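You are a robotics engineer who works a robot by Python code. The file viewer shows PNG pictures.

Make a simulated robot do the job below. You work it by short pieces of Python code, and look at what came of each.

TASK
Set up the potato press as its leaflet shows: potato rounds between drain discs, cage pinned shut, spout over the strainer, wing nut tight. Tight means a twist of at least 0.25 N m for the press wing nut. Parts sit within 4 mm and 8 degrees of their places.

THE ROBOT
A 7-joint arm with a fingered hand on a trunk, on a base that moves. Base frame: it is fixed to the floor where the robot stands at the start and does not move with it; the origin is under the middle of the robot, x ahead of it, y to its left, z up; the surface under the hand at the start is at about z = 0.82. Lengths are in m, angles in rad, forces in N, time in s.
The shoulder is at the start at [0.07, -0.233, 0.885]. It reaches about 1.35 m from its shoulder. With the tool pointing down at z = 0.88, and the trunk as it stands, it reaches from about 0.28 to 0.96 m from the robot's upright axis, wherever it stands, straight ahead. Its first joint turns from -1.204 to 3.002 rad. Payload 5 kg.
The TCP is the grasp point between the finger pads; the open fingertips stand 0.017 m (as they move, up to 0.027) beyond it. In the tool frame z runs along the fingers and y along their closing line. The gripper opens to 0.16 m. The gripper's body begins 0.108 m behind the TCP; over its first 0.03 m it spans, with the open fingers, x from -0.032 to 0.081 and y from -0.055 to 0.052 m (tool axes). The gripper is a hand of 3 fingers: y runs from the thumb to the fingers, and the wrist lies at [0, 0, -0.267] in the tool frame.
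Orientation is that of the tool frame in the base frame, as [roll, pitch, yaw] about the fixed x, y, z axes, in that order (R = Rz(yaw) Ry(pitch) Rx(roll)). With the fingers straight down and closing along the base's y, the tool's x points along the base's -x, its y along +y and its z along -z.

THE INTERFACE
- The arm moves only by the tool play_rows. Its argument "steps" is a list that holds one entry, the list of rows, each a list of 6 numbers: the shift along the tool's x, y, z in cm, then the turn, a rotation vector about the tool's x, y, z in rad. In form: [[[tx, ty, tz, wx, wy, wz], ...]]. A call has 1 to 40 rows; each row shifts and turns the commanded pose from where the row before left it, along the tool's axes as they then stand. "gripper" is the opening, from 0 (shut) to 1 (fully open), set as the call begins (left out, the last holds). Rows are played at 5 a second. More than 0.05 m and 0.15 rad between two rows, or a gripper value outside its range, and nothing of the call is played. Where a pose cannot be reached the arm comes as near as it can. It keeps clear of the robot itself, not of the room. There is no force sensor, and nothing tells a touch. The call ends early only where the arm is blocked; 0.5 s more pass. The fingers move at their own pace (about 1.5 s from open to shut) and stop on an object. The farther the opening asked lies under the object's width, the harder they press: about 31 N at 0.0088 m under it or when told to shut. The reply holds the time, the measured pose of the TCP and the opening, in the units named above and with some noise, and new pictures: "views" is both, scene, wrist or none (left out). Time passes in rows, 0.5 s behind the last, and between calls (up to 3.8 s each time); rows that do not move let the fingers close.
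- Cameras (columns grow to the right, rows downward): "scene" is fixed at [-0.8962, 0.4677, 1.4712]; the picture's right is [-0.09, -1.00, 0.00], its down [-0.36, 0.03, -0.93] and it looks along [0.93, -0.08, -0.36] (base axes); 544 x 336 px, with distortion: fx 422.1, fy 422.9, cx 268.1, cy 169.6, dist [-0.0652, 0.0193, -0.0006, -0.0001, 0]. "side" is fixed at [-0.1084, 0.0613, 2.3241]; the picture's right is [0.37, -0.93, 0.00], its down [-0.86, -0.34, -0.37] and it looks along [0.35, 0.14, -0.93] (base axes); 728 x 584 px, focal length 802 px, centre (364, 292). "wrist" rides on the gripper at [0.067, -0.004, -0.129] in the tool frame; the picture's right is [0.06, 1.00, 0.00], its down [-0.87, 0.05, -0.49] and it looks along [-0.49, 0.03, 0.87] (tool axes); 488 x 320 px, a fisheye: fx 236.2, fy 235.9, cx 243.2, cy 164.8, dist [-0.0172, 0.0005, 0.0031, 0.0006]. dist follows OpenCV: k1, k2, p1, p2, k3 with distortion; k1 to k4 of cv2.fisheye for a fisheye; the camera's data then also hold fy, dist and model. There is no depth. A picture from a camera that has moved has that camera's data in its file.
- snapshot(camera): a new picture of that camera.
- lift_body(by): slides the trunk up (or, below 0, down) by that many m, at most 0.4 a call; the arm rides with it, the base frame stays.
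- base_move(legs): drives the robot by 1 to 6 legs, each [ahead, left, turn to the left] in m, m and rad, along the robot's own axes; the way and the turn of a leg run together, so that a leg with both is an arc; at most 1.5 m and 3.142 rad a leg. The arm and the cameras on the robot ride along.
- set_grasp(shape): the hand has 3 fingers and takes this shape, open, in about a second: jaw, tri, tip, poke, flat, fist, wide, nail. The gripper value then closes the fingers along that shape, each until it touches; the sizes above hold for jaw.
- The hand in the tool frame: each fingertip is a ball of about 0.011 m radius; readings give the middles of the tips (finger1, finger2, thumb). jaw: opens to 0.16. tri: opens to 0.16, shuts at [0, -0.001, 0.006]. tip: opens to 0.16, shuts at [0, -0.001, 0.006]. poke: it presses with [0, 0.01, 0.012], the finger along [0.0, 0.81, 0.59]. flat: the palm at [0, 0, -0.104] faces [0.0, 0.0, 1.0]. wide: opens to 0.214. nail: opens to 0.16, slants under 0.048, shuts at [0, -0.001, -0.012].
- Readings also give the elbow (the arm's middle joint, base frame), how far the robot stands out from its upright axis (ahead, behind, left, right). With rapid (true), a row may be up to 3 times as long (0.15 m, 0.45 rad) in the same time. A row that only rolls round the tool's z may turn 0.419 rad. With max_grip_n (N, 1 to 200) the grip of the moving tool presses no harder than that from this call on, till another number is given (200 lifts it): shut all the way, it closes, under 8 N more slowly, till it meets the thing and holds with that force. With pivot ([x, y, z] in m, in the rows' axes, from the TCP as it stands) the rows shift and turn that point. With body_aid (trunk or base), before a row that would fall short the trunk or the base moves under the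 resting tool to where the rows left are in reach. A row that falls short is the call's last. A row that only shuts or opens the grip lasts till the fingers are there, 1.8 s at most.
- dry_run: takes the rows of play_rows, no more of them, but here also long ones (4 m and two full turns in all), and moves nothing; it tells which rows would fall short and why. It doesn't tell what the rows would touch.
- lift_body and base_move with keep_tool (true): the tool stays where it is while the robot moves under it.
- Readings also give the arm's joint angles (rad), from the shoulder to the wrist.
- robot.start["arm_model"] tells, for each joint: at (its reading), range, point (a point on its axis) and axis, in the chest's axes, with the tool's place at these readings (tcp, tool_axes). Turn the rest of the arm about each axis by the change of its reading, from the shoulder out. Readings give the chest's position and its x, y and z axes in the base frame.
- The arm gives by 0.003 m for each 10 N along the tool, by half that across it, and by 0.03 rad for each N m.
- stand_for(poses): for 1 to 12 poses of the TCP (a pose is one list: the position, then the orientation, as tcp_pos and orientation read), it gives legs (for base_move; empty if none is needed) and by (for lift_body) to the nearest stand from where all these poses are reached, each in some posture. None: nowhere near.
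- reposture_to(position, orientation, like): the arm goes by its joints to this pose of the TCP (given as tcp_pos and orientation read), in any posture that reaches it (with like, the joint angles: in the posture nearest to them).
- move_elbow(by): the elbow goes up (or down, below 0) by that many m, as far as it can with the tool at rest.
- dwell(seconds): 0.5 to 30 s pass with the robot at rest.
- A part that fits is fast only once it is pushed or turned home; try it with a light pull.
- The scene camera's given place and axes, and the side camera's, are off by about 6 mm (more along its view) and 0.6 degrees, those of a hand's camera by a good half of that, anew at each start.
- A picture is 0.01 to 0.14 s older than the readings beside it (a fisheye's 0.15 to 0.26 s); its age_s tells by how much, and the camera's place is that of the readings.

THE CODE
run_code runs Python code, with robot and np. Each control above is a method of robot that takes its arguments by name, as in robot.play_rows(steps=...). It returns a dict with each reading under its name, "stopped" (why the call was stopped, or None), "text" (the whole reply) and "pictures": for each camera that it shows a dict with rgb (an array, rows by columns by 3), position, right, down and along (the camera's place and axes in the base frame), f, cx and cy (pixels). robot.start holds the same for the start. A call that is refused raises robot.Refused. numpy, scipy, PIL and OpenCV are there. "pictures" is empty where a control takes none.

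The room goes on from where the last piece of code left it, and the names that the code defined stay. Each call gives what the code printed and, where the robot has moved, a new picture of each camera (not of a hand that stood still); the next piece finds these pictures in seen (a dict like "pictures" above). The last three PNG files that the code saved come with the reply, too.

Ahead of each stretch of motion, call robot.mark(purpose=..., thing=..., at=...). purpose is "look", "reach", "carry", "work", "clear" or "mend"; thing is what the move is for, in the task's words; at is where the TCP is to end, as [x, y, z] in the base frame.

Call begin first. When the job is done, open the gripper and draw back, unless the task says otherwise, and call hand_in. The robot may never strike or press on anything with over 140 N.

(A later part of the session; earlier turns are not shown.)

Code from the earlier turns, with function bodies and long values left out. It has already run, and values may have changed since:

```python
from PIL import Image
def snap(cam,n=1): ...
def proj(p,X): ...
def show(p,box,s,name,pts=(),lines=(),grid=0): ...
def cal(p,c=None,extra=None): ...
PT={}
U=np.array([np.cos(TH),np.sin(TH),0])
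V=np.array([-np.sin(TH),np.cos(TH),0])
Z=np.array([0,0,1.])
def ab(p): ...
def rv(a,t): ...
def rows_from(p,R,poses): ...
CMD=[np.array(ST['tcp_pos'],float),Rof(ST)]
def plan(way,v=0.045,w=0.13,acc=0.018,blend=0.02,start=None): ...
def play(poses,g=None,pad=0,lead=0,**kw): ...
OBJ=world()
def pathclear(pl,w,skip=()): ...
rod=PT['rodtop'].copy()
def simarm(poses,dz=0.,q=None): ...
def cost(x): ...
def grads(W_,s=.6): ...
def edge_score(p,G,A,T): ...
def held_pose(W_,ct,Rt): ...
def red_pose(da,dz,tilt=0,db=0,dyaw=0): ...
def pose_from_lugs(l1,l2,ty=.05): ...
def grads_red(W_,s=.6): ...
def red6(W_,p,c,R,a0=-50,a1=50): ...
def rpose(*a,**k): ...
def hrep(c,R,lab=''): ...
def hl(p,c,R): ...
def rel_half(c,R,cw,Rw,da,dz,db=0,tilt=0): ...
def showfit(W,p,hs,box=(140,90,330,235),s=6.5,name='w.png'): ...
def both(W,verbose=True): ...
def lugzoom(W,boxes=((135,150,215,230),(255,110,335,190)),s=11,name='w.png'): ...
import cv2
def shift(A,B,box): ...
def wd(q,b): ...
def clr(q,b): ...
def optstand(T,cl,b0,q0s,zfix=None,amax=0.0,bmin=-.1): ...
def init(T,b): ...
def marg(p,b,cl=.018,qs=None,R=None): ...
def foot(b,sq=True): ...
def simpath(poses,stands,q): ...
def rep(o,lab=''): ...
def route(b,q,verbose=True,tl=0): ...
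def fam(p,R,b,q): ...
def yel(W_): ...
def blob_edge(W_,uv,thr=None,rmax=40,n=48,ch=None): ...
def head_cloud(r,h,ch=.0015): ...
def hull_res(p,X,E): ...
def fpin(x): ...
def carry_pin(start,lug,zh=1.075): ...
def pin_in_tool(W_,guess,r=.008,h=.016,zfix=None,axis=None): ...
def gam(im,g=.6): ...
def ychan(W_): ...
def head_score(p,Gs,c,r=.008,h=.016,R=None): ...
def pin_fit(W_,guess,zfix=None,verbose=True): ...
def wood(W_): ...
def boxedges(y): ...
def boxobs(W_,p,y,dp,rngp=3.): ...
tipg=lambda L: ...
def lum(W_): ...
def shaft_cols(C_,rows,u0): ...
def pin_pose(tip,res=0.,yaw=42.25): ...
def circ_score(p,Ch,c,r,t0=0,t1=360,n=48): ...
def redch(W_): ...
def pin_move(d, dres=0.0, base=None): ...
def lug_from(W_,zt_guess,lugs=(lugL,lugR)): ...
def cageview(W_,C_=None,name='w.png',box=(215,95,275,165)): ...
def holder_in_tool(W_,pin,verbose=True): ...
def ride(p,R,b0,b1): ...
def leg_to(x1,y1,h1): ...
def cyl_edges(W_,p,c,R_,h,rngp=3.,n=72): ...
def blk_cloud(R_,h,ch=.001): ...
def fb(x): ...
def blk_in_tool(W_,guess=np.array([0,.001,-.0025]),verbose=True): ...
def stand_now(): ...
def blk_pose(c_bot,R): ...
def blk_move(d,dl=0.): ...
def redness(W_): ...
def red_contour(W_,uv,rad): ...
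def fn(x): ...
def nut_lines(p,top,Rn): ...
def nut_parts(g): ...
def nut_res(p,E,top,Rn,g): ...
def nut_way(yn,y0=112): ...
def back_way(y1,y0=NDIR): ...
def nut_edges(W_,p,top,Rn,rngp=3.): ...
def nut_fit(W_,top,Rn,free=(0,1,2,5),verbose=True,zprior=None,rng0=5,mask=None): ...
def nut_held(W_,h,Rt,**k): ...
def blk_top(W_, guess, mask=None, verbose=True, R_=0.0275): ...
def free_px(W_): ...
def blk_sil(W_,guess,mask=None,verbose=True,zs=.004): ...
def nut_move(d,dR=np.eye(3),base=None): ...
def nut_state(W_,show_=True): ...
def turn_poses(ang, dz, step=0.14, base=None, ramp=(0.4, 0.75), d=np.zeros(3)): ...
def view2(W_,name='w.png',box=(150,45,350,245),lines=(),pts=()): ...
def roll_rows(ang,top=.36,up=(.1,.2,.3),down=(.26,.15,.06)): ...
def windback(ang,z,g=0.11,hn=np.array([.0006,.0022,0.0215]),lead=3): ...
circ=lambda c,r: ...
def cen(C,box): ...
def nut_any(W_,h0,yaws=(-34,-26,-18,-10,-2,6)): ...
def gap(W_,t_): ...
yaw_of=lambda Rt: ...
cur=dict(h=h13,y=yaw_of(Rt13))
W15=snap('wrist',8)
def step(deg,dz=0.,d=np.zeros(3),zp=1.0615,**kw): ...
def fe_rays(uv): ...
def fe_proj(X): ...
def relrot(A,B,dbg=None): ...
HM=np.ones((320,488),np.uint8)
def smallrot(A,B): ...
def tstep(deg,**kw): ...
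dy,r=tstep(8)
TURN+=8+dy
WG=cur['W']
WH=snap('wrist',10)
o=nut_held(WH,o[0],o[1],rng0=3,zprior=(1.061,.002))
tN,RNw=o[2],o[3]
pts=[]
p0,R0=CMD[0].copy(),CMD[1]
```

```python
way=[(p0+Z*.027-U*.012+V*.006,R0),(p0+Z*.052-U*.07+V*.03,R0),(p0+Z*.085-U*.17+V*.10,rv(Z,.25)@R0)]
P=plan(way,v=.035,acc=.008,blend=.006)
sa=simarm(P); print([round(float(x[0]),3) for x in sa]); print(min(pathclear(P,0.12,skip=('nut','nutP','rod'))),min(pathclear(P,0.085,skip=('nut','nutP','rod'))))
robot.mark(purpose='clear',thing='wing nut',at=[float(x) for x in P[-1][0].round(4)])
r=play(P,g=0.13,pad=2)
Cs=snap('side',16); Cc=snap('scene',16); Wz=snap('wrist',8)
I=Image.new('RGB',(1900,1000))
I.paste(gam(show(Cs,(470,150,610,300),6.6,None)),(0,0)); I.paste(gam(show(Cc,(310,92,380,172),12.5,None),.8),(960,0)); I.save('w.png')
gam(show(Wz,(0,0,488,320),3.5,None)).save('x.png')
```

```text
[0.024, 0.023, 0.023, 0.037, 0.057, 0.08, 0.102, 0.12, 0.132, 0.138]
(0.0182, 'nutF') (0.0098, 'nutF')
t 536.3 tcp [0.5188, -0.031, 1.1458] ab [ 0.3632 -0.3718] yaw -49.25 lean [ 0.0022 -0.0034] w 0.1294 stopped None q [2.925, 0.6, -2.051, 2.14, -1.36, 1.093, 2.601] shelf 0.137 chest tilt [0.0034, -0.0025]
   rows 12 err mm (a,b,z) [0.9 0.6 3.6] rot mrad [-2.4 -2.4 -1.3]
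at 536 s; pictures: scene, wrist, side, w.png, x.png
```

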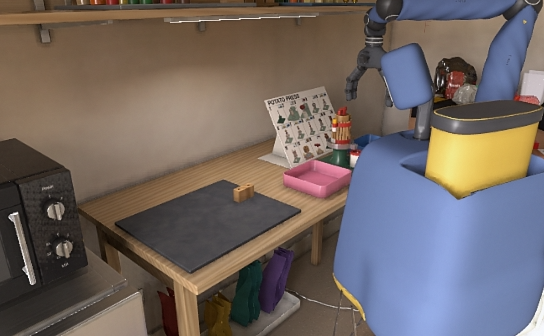

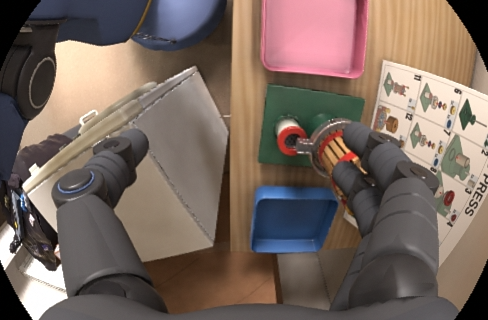

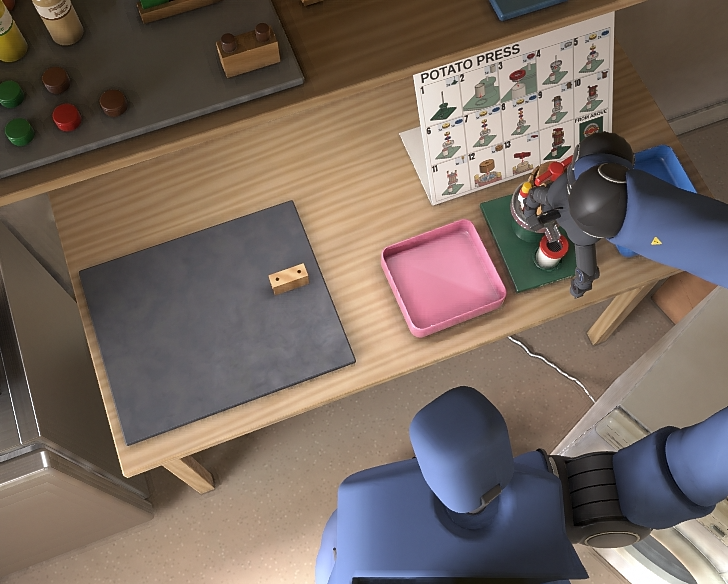

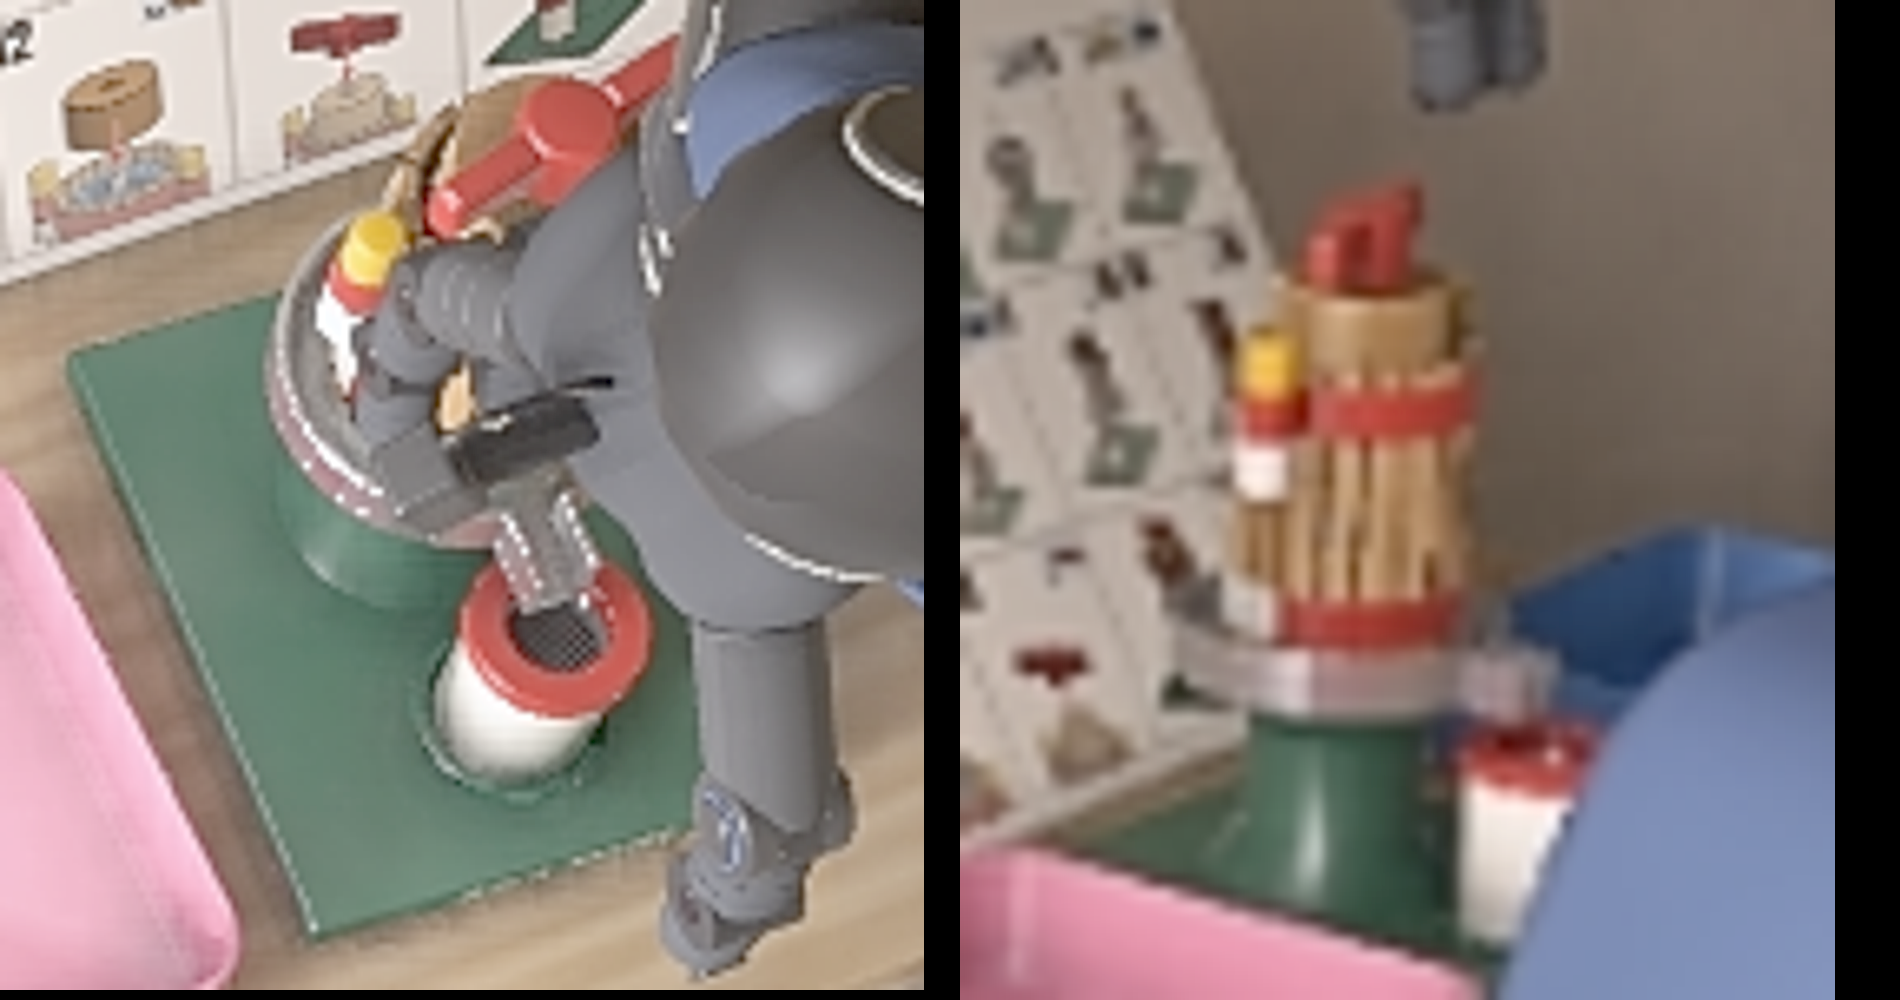

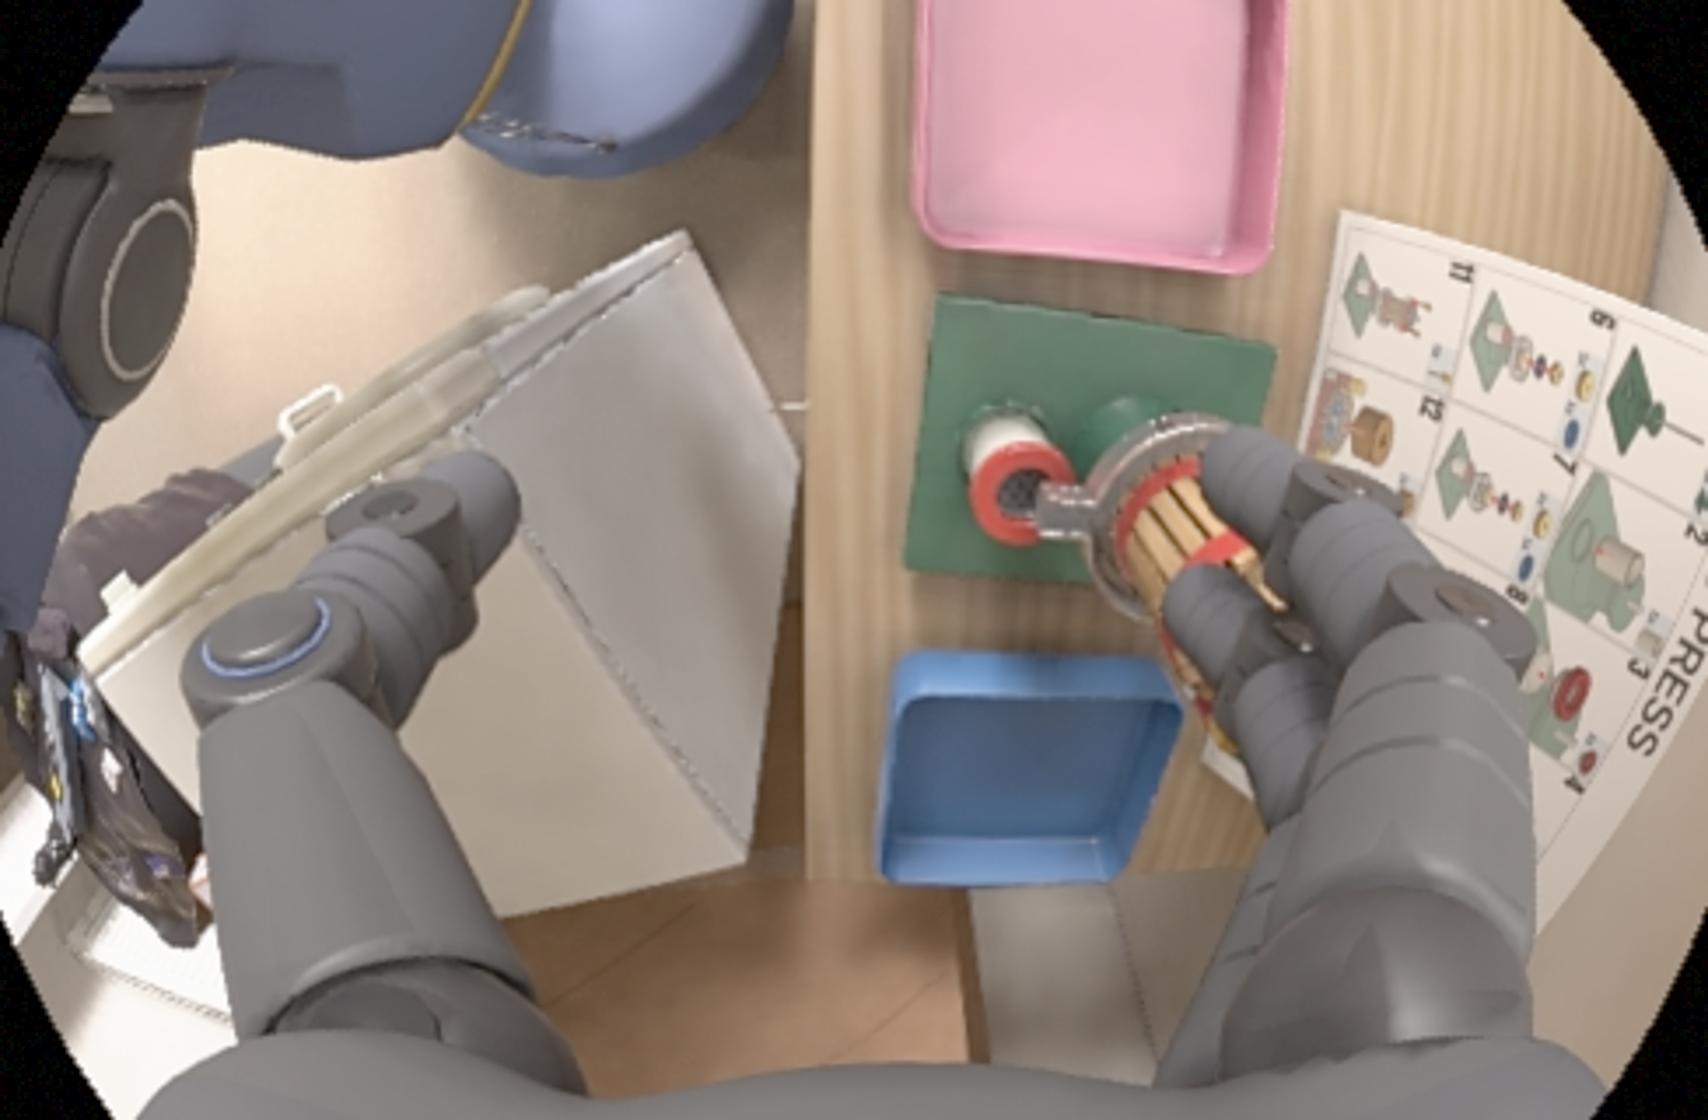

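```python
S0=robot.start['pictures']; print(S0.keys())
print(PT['panP'],PT['str2'])
I=Image.new('RGB',(1456,584+336))
k='side' if 'side' in S0 else None
if k: I.paste(Image.fromarray(S0['side']['rgb']),(0,0))
I.paste(Image.fromarray(Cs['rgb']),(728,0)); I.paste(Image.fromarray(S0['scene']['rgb']),(0,584)); I.paste(Image.fromarray(Cc['rgb']),(728,584)); I.save('x.png')
dv=PT['str2'][:2]-rod[:2]; a0=np.arctan2(dv[1],dv[0]); zr=PT['panP'][2]
def spout_lines(p):
    L=[]
    for da in (-8,0,8):
        e=np.array([np.cos(a0+np.radians(da)),np.sin(a0+np.radians(da))]); L.append(proj(p,np.array([np.r_[rod[:2]+e*s,zr] for s in np.linspace(.056,.095,6)])))
    return L
I=Image.new('RGB',(1800,900))
I.paste(gam(show(WH,(155,70,225,140),12.8,None,lines=spout_lines(cal(WH)))),(0,0)); I.paste(gam(show(W15,(270,55,340,125),12.8,None,lines=spout_lines(cal(W15)))),(900,0)); I.save('w.png')
```

```text
dict_keys(['scene', 'wrist', 'side'])
[0.7149 0.0131 0.9246] [ 0.6532 -0.0406  0.893 ]
at 536 s; pictures: x.png, w.png
```

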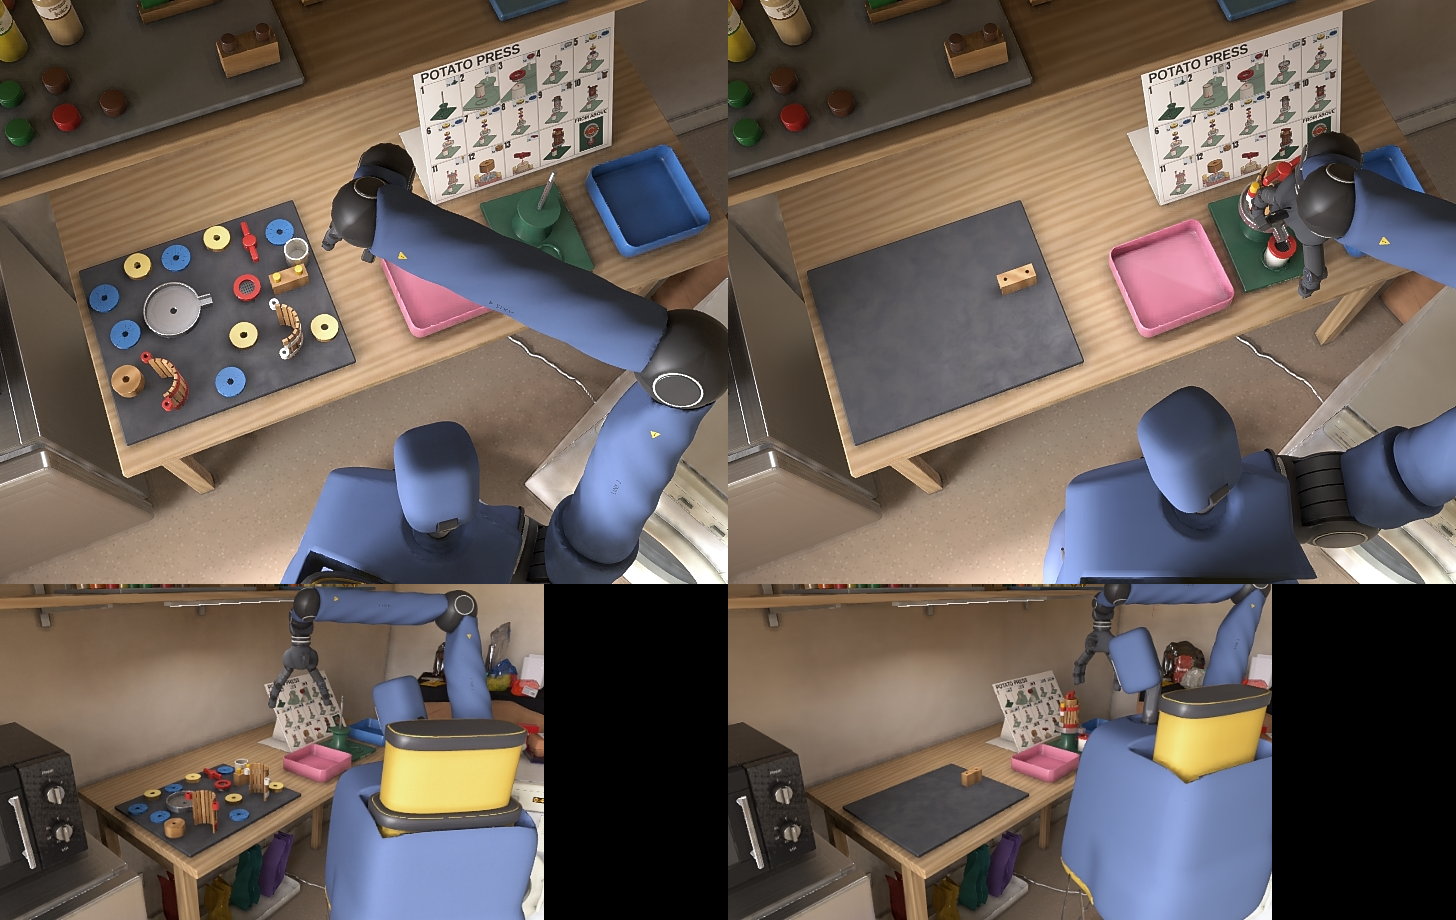

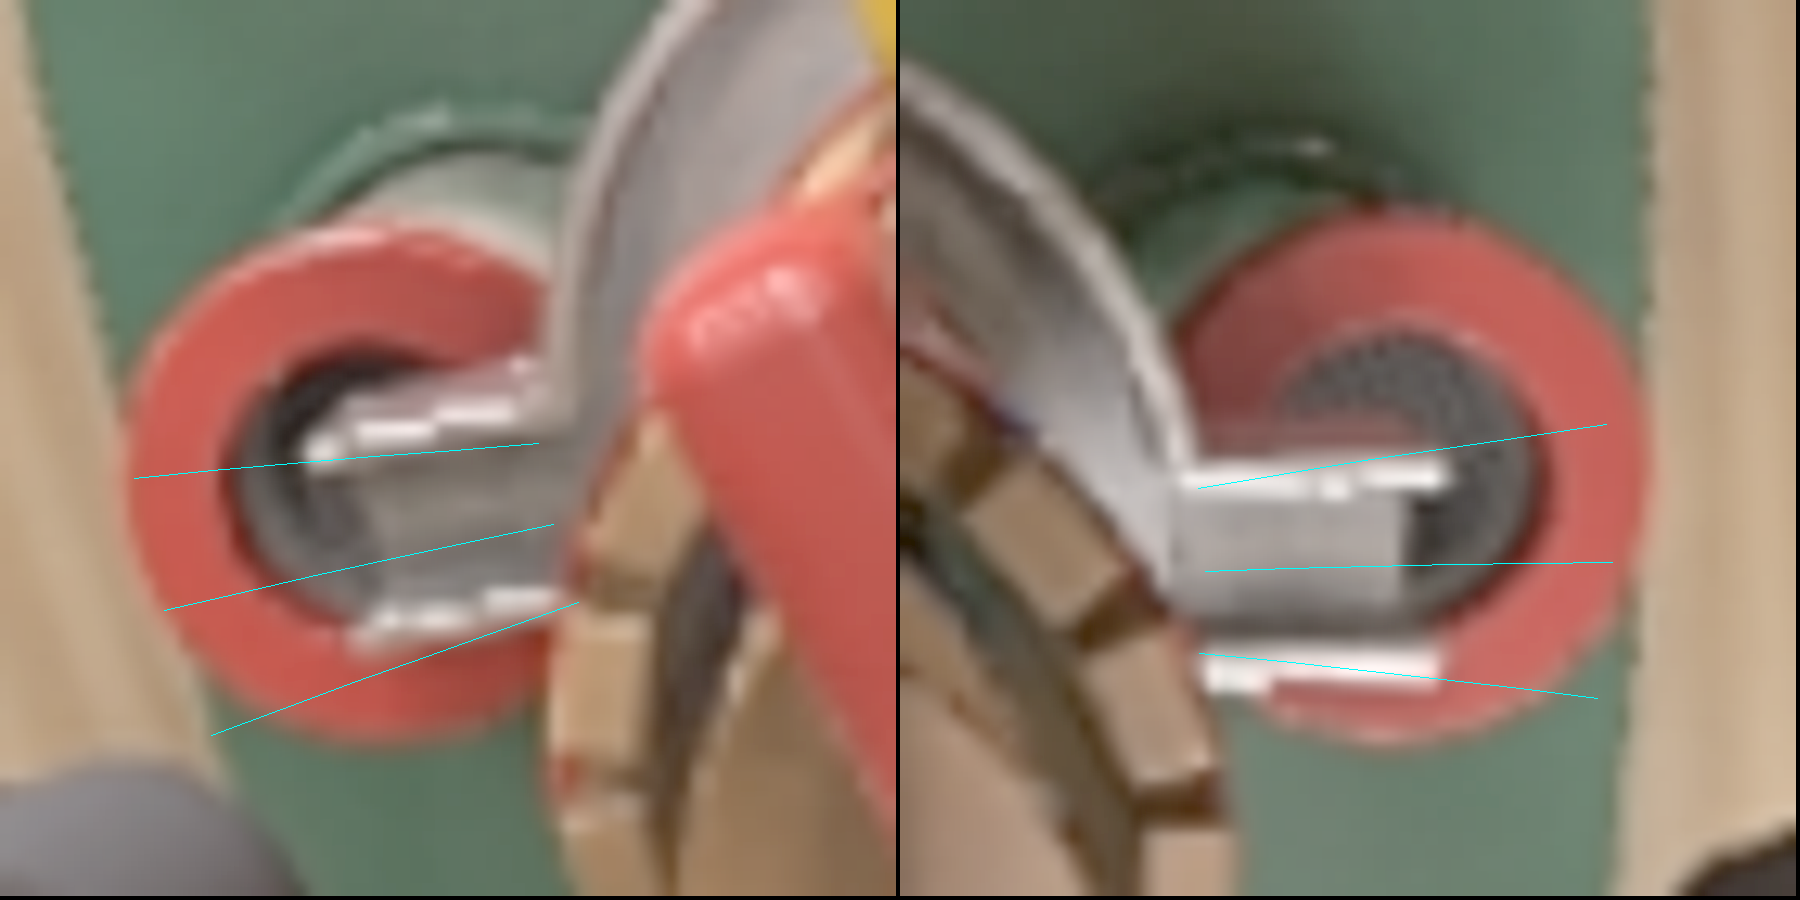

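Request:
hand_in()

```text
Handed in.
```

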